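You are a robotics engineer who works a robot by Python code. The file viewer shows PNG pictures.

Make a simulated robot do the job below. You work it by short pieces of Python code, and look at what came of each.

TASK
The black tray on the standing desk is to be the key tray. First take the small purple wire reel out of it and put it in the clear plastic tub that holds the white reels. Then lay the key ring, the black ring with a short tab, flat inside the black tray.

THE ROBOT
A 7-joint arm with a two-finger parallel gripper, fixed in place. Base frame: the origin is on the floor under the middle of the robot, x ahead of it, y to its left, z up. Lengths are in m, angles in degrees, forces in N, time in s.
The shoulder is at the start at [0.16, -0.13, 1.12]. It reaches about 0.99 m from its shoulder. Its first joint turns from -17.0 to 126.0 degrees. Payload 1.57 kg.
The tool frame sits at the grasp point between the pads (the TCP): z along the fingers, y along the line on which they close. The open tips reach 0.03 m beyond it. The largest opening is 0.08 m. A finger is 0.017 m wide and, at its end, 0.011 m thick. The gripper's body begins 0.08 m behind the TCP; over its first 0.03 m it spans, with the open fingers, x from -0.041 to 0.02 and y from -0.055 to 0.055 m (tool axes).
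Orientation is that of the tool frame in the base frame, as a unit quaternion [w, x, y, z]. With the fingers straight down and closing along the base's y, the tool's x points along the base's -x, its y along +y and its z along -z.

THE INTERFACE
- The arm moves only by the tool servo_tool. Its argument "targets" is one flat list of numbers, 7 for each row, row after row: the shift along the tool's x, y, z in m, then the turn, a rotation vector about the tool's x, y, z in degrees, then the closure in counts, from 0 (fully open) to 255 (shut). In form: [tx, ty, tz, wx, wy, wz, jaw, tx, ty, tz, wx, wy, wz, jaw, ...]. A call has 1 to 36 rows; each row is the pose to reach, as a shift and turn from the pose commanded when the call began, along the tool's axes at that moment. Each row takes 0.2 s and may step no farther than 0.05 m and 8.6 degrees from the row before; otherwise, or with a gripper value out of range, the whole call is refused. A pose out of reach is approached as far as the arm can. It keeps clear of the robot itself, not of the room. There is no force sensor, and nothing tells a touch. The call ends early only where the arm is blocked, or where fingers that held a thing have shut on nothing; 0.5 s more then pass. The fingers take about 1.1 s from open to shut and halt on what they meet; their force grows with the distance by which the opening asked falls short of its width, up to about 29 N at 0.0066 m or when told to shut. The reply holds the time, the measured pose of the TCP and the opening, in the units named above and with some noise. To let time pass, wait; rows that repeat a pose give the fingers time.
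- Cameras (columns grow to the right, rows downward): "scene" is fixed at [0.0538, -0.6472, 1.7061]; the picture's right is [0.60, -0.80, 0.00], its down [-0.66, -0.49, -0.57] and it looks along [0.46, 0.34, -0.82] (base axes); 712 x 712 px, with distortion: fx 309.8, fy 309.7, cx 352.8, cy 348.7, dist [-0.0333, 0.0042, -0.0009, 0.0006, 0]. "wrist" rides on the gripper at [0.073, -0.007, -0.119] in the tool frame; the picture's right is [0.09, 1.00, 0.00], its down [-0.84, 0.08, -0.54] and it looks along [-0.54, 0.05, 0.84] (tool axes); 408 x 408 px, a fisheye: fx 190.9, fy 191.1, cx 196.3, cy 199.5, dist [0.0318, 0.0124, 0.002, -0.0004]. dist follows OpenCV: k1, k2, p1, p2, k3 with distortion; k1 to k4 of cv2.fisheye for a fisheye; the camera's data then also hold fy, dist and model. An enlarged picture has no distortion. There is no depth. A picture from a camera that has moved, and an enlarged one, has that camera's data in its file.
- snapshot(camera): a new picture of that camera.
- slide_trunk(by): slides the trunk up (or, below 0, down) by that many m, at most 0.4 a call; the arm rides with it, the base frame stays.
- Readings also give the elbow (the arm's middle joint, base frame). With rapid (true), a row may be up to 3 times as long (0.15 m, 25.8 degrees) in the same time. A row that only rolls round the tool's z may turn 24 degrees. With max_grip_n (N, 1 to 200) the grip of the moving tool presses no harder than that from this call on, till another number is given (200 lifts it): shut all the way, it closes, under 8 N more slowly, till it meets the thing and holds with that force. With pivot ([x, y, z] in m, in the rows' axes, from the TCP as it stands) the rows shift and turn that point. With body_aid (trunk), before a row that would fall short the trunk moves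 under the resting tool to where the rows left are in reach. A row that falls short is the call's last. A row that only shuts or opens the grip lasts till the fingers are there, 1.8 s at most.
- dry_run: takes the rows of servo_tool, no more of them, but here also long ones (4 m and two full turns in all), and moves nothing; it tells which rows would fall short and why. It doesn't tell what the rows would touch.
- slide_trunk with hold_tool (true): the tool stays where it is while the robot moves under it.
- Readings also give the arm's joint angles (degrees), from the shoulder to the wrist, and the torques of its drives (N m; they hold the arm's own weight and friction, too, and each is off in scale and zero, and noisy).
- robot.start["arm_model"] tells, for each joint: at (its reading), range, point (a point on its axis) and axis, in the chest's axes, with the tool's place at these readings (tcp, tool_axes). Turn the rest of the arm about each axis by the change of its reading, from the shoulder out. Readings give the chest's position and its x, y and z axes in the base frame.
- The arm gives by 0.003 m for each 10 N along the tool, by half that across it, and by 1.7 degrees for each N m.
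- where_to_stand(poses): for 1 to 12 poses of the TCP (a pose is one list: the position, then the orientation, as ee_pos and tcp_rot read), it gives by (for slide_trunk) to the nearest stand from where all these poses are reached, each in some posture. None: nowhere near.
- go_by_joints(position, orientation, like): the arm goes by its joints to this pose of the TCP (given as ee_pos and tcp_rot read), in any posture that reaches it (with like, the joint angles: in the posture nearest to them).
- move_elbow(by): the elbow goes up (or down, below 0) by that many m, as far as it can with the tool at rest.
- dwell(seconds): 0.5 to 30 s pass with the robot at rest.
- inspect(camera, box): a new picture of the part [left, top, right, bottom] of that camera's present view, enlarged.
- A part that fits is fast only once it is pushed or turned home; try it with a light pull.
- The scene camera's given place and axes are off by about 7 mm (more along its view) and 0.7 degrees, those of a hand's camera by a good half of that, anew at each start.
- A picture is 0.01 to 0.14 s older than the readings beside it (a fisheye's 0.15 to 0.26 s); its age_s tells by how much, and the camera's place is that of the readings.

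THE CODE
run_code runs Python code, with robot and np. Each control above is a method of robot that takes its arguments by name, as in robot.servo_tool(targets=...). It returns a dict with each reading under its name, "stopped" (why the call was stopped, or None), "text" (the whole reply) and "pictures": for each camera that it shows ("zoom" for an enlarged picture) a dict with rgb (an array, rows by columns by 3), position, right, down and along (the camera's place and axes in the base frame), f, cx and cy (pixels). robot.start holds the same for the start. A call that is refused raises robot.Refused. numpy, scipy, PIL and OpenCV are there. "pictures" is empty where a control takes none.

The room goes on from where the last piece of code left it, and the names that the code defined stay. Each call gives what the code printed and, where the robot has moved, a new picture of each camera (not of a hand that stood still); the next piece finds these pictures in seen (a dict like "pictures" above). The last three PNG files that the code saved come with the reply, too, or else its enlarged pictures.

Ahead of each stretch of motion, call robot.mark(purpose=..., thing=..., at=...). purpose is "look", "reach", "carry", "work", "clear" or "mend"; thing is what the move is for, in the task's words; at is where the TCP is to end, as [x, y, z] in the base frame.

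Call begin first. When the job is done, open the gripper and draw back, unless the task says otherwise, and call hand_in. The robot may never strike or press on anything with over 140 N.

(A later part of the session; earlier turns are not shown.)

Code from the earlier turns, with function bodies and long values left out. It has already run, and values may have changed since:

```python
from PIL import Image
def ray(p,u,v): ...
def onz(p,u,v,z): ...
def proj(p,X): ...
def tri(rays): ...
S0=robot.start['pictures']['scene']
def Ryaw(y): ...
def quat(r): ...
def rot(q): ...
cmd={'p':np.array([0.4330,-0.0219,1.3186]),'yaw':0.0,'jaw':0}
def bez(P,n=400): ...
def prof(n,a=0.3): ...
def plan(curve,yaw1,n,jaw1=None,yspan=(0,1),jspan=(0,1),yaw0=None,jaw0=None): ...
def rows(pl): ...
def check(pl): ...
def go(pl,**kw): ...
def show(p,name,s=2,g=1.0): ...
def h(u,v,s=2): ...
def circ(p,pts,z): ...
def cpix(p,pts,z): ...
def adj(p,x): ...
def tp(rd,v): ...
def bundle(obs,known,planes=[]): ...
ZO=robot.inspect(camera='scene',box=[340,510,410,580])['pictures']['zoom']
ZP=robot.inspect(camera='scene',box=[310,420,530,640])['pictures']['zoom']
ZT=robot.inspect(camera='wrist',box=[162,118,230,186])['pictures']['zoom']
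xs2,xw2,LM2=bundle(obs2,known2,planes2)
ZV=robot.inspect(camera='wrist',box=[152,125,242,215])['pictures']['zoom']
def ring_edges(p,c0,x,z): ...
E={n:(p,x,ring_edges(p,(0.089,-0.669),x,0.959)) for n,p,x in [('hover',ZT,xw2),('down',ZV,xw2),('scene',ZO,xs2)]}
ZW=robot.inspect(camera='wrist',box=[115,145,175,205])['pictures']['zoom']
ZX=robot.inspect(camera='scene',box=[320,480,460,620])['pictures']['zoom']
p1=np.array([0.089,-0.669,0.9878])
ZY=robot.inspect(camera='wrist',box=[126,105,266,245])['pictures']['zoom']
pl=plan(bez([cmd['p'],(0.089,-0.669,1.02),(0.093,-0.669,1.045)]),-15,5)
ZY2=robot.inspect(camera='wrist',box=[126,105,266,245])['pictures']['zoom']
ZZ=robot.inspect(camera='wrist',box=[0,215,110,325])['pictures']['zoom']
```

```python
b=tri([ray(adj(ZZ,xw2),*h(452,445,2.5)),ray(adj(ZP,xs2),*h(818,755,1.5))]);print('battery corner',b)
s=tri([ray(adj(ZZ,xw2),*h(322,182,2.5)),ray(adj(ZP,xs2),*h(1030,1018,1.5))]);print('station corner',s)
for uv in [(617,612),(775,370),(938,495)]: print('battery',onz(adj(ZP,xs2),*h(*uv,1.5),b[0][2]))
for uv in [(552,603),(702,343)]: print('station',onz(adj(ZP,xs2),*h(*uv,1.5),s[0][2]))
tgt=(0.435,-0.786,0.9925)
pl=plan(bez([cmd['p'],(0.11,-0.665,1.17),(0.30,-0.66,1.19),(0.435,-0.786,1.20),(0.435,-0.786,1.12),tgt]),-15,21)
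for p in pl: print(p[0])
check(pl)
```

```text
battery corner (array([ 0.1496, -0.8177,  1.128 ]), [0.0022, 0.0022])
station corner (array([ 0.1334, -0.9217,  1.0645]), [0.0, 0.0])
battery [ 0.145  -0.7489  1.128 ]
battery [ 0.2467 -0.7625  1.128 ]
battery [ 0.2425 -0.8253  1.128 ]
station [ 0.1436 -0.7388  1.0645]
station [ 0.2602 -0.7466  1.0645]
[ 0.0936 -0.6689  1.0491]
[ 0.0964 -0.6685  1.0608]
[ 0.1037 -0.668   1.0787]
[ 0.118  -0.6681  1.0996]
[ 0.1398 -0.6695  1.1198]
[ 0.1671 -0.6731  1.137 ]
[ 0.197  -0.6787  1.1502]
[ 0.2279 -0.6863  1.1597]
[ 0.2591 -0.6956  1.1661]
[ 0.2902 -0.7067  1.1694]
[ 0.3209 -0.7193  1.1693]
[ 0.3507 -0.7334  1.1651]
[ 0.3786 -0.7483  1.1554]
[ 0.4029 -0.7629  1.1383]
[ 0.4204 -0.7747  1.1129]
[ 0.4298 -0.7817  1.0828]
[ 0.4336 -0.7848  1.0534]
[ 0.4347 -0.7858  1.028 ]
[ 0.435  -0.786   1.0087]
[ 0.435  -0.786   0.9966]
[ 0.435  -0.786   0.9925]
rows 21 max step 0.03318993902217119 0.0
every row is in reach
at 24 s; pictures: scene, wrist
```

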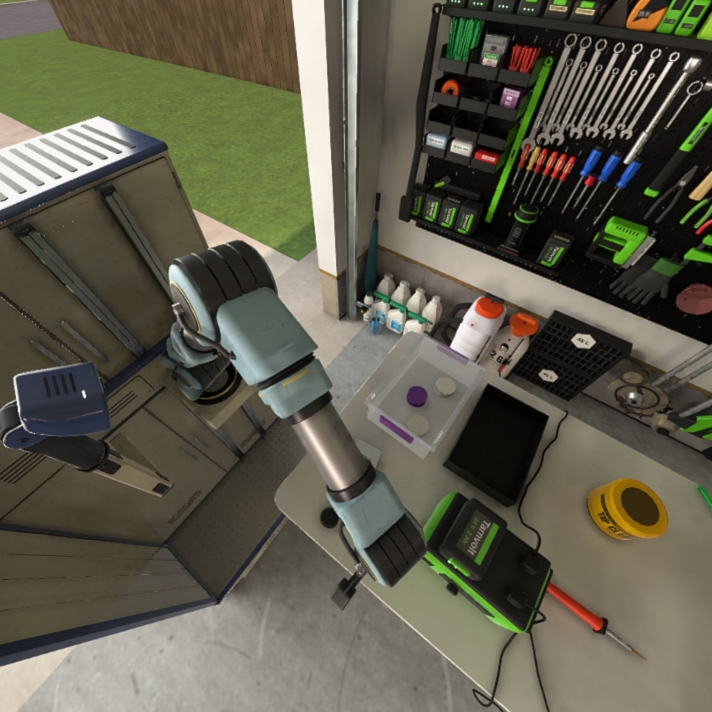

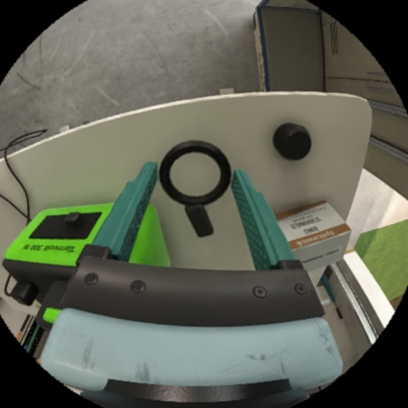

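```python
pl=plan(bez([cmd['p'],(0.10,-0.655,1.19),(0.31,-0.645,1.21),(0.435,-0.786,1.22),(0.435,-0.786,1.12),tgt]),-15,22)
d=robot.dry_run(targets=rows(pl));print(d['text'])
if 'every row is in reach' in d['text']:
    robot.mark(purpose='carry',thing='key ring',at=list(tgt))
    r10=go(pl)
    Z10=robot.inspect(camera='wrist',box=[126,105,266,245])['pictures']['zoom'];show(Z10,'z10.png',2.5,0.6)
    Z11=robot.inspect(camera='scene',box=[436,385,556,505])['pictures']['zoom'];show(Z11,'z11.png',1.3,0.5)
```

```text
every row is in reach
t: 28.8
ee_pos: [0.4359, -0.7852, 0.992]
tcp_rot: [-0.001, 0.131, 0.991, 0.0]
width: 0.064
joint angles: [61.3, 58.3, -14.5, 52.0, 13.0, 71.0, -58.2]
joint torques: [-0.1, -29.31, -1.88, -8.04, 0.0, -0.06, 0.0]
elbow: [0.3269, -0.4539, 1.2993]
joints allow a turn about the tool's z of: [250.0, -130.0]
trunk travel left (down, up): [-0.695, 0.095]
chest position: [0.1608, -0.0007, 1.1198]
chest axes: [[1.0, 0.0, -0.0004], [0.0, 1.0, 0.0007], [0.0004, -0.0007, 1.0]]
stopped None cmd {'p': array([ 0.435 , -0.786 ,  0.9925]), 'yaw': np.float64(-15.0), 'jaw': 255}
at 29 s; pictures: scene, wrist, z10.png, z11.png
```

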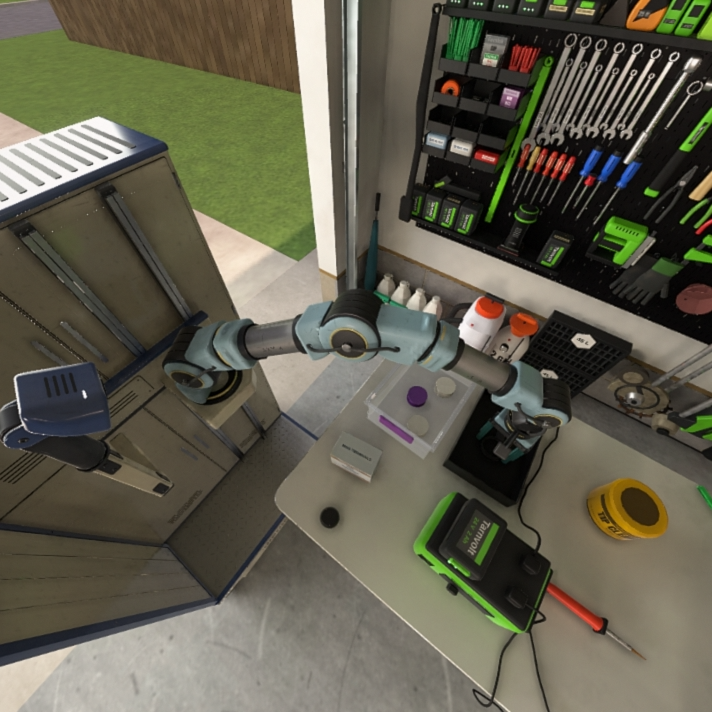

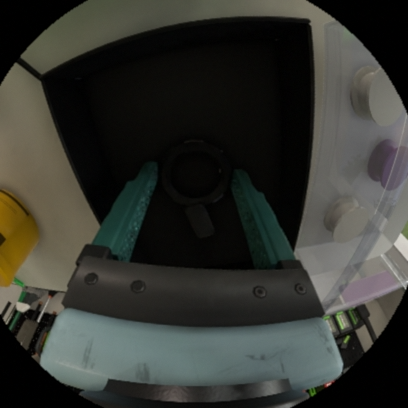

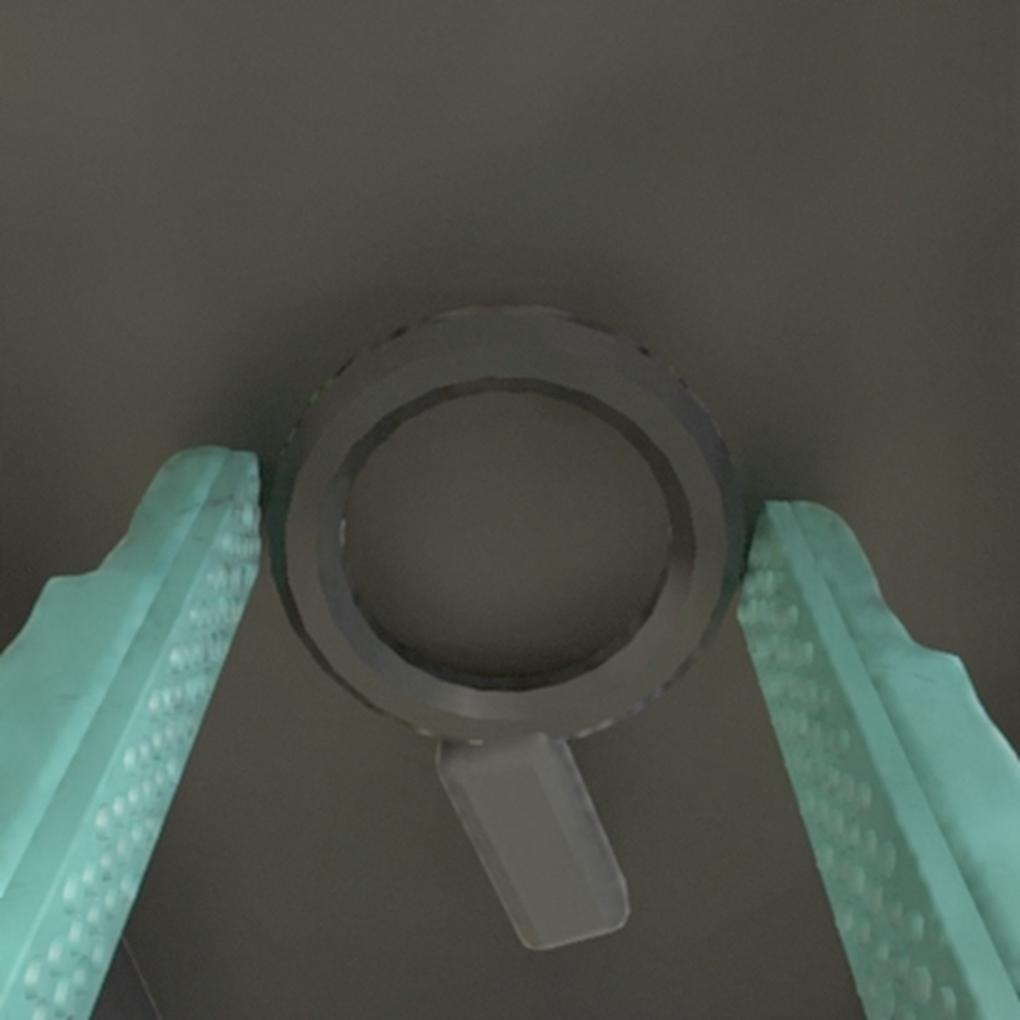

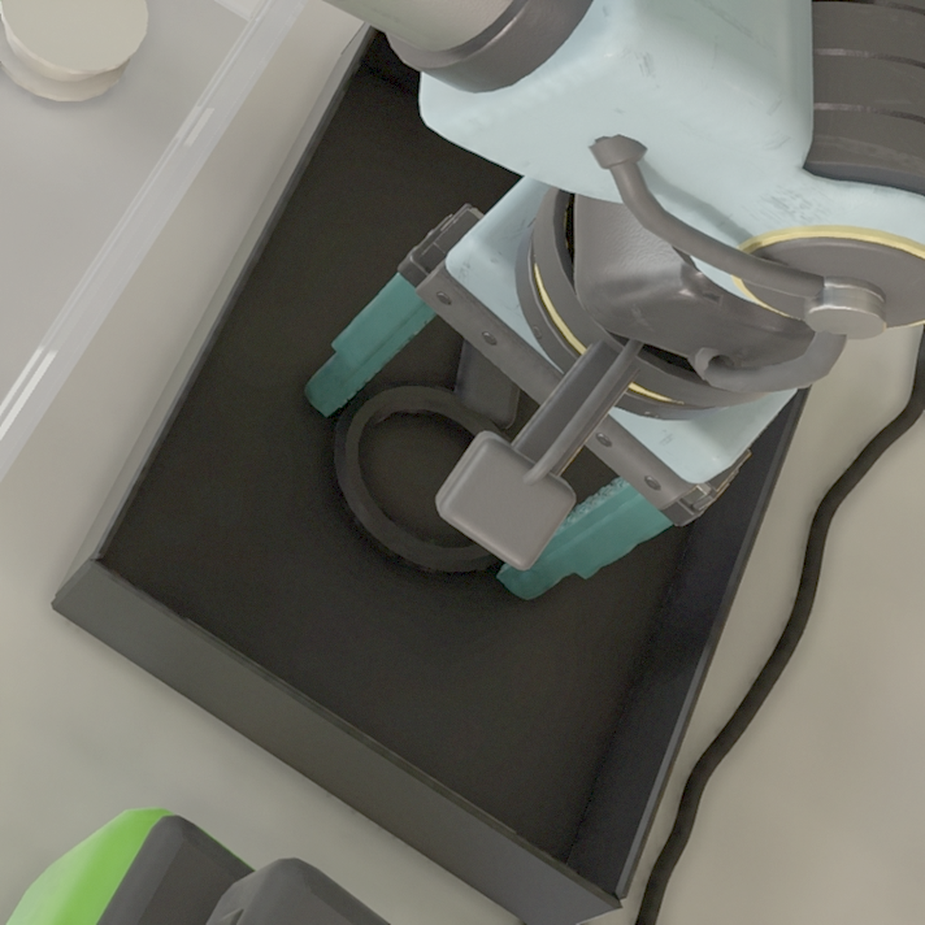

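```python
end=(0.435,-0.765,1.17)
robot.mark(purpose='clear',thing='key ring',at=list(end))
pl=[(cmd['p'],-15,0)]+plan(bez([cmd['p'],(0.435,-0.786,1.08),(0.435,-0.786,1.13),end]),-15,8,jaw0=0)
r11=go(pl)
Z12=robot.inspect(camera='scene',box=[350,320,570,540])['pictures']['zoom'];show(Z12,'z12.png',1.4,0.55)
Z13=robot.inspect(camera='wrist',box=[130,60,290,220])['pictures']['zoom'];show(Z13,'z13.png',2.2,0.5)
Sn=robot.snapshot(camera='scene')['pictures']['scene']
Image.fromarray(np.hstack([S0['rgb'][320:712,270:712],Sn['rgb'][320:712,270:712]])).resize((1503,666),Image.LANCZOS).save('cmp.png')
```

```text
t: 31.3
ee_pos: [0.4345, -0.7647, 1.1695]
tcp_rot: [-0.001, 0.131, 0.991, 0.0]
width: 0.0798
joint angles: [62.0, 51.0, -14.2, 37.6, 11.0, 92.4, -55.5]
joint torques: [0.38, -26.99, -1.46, -8.38, 0.08, 0.14, -0.02]
elbow: [0.3115, -0.4308, 1.3426]
joints allow a turn about the tool's z of: [240.0, -120.0]
trunk travel left (down, up): [-0.695, 0.095]
chest position: [0.1608, -0.0007, 1.1198]
chest axes: [[1.0, 0.0, -0.0004], [0.0, 1.0, 0.0006], [0.0004, -0.0006, 1.0]]
stopped None cmd {'p': array([ 0.435, -0.765,  1.17 ]), 'yaw': np.float64(-15.0), 'jaw': 0}
at 31 s; pictures: scene, wrist, z12.png, z13.png, cmp.png
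```

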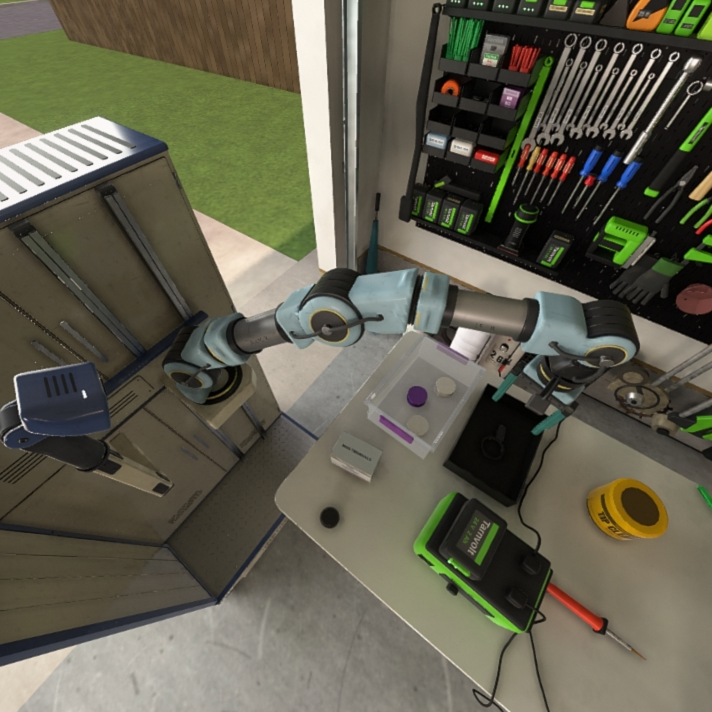

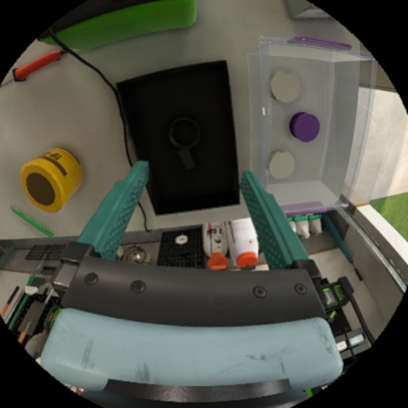

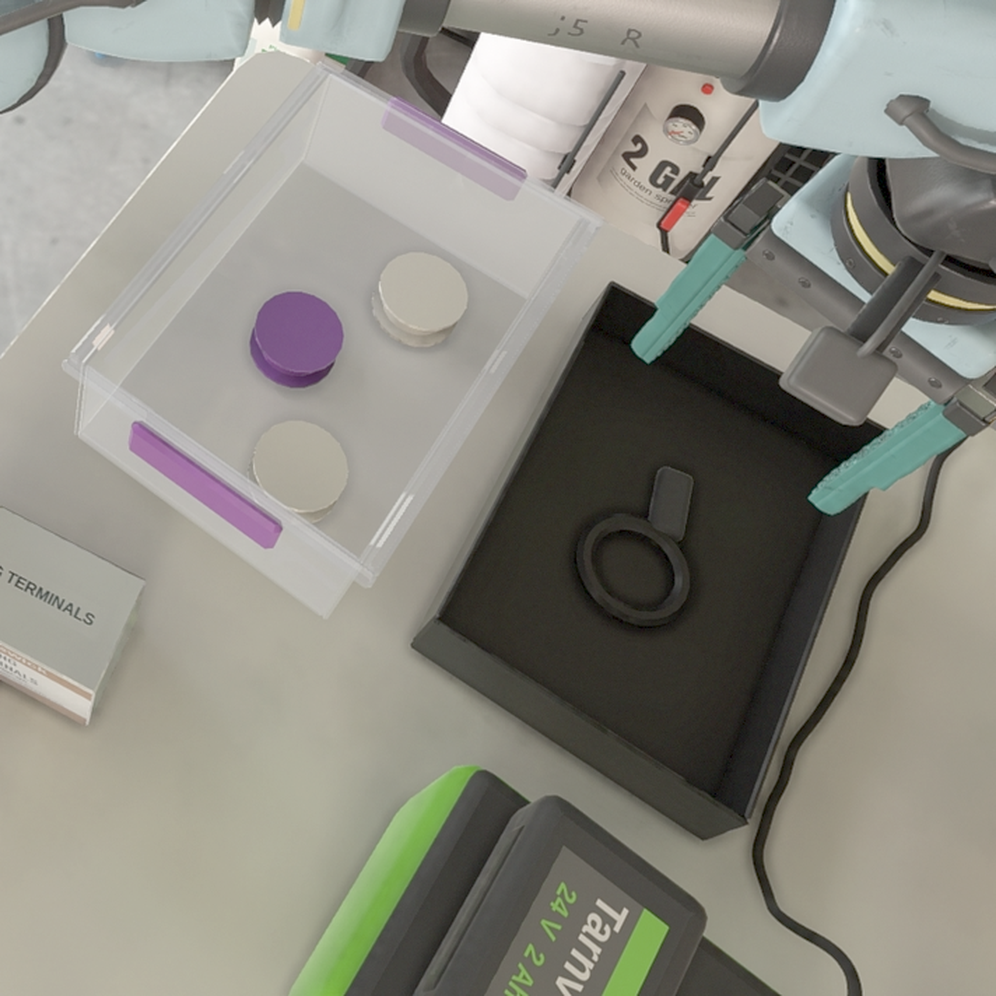

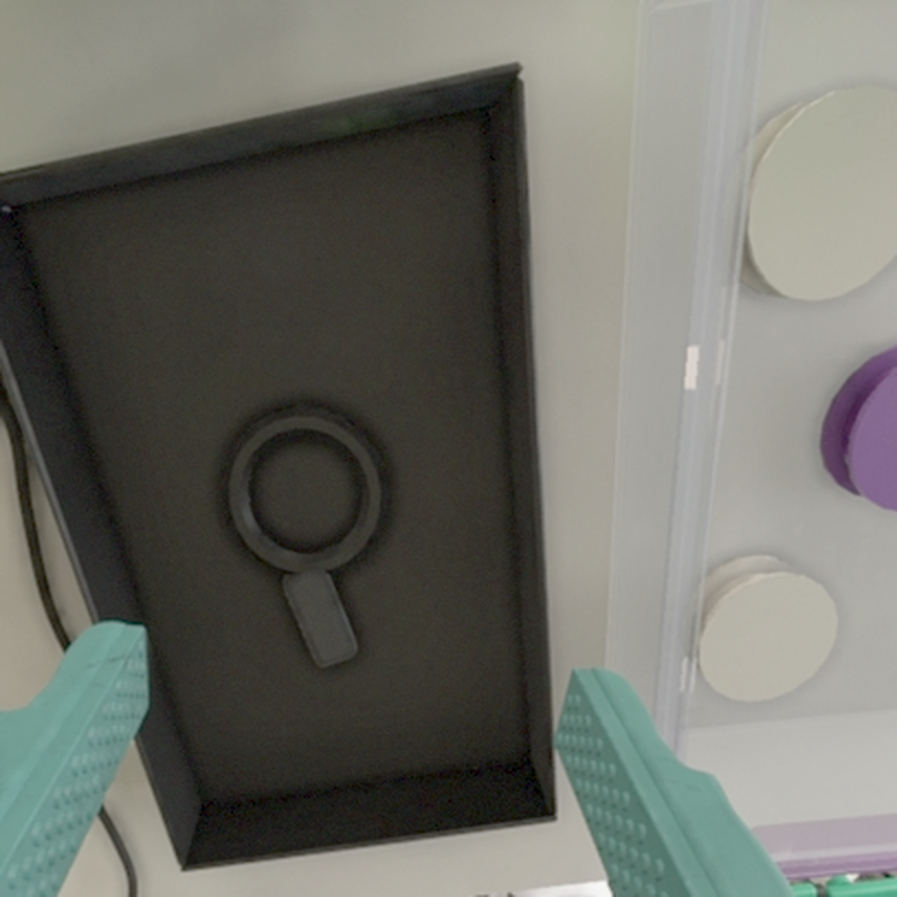

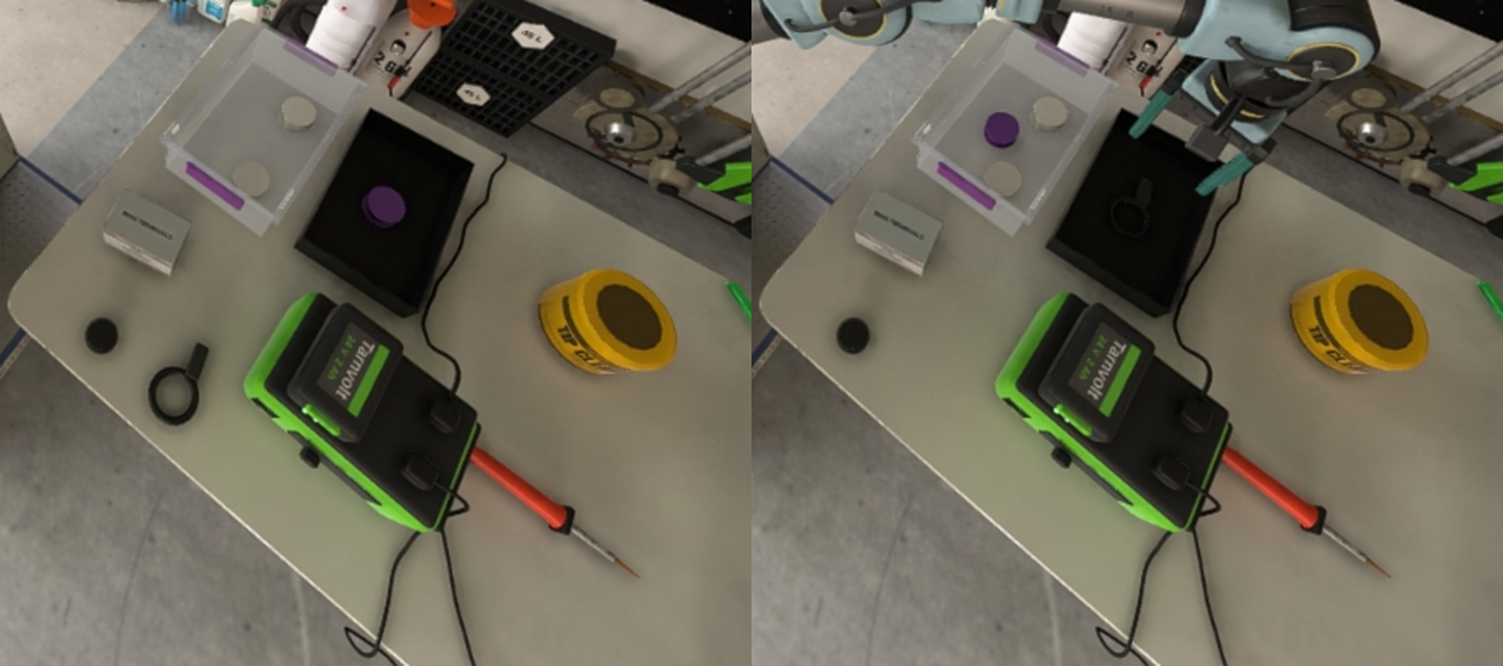

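Request:
hand_in()

```text
Handed in.
```

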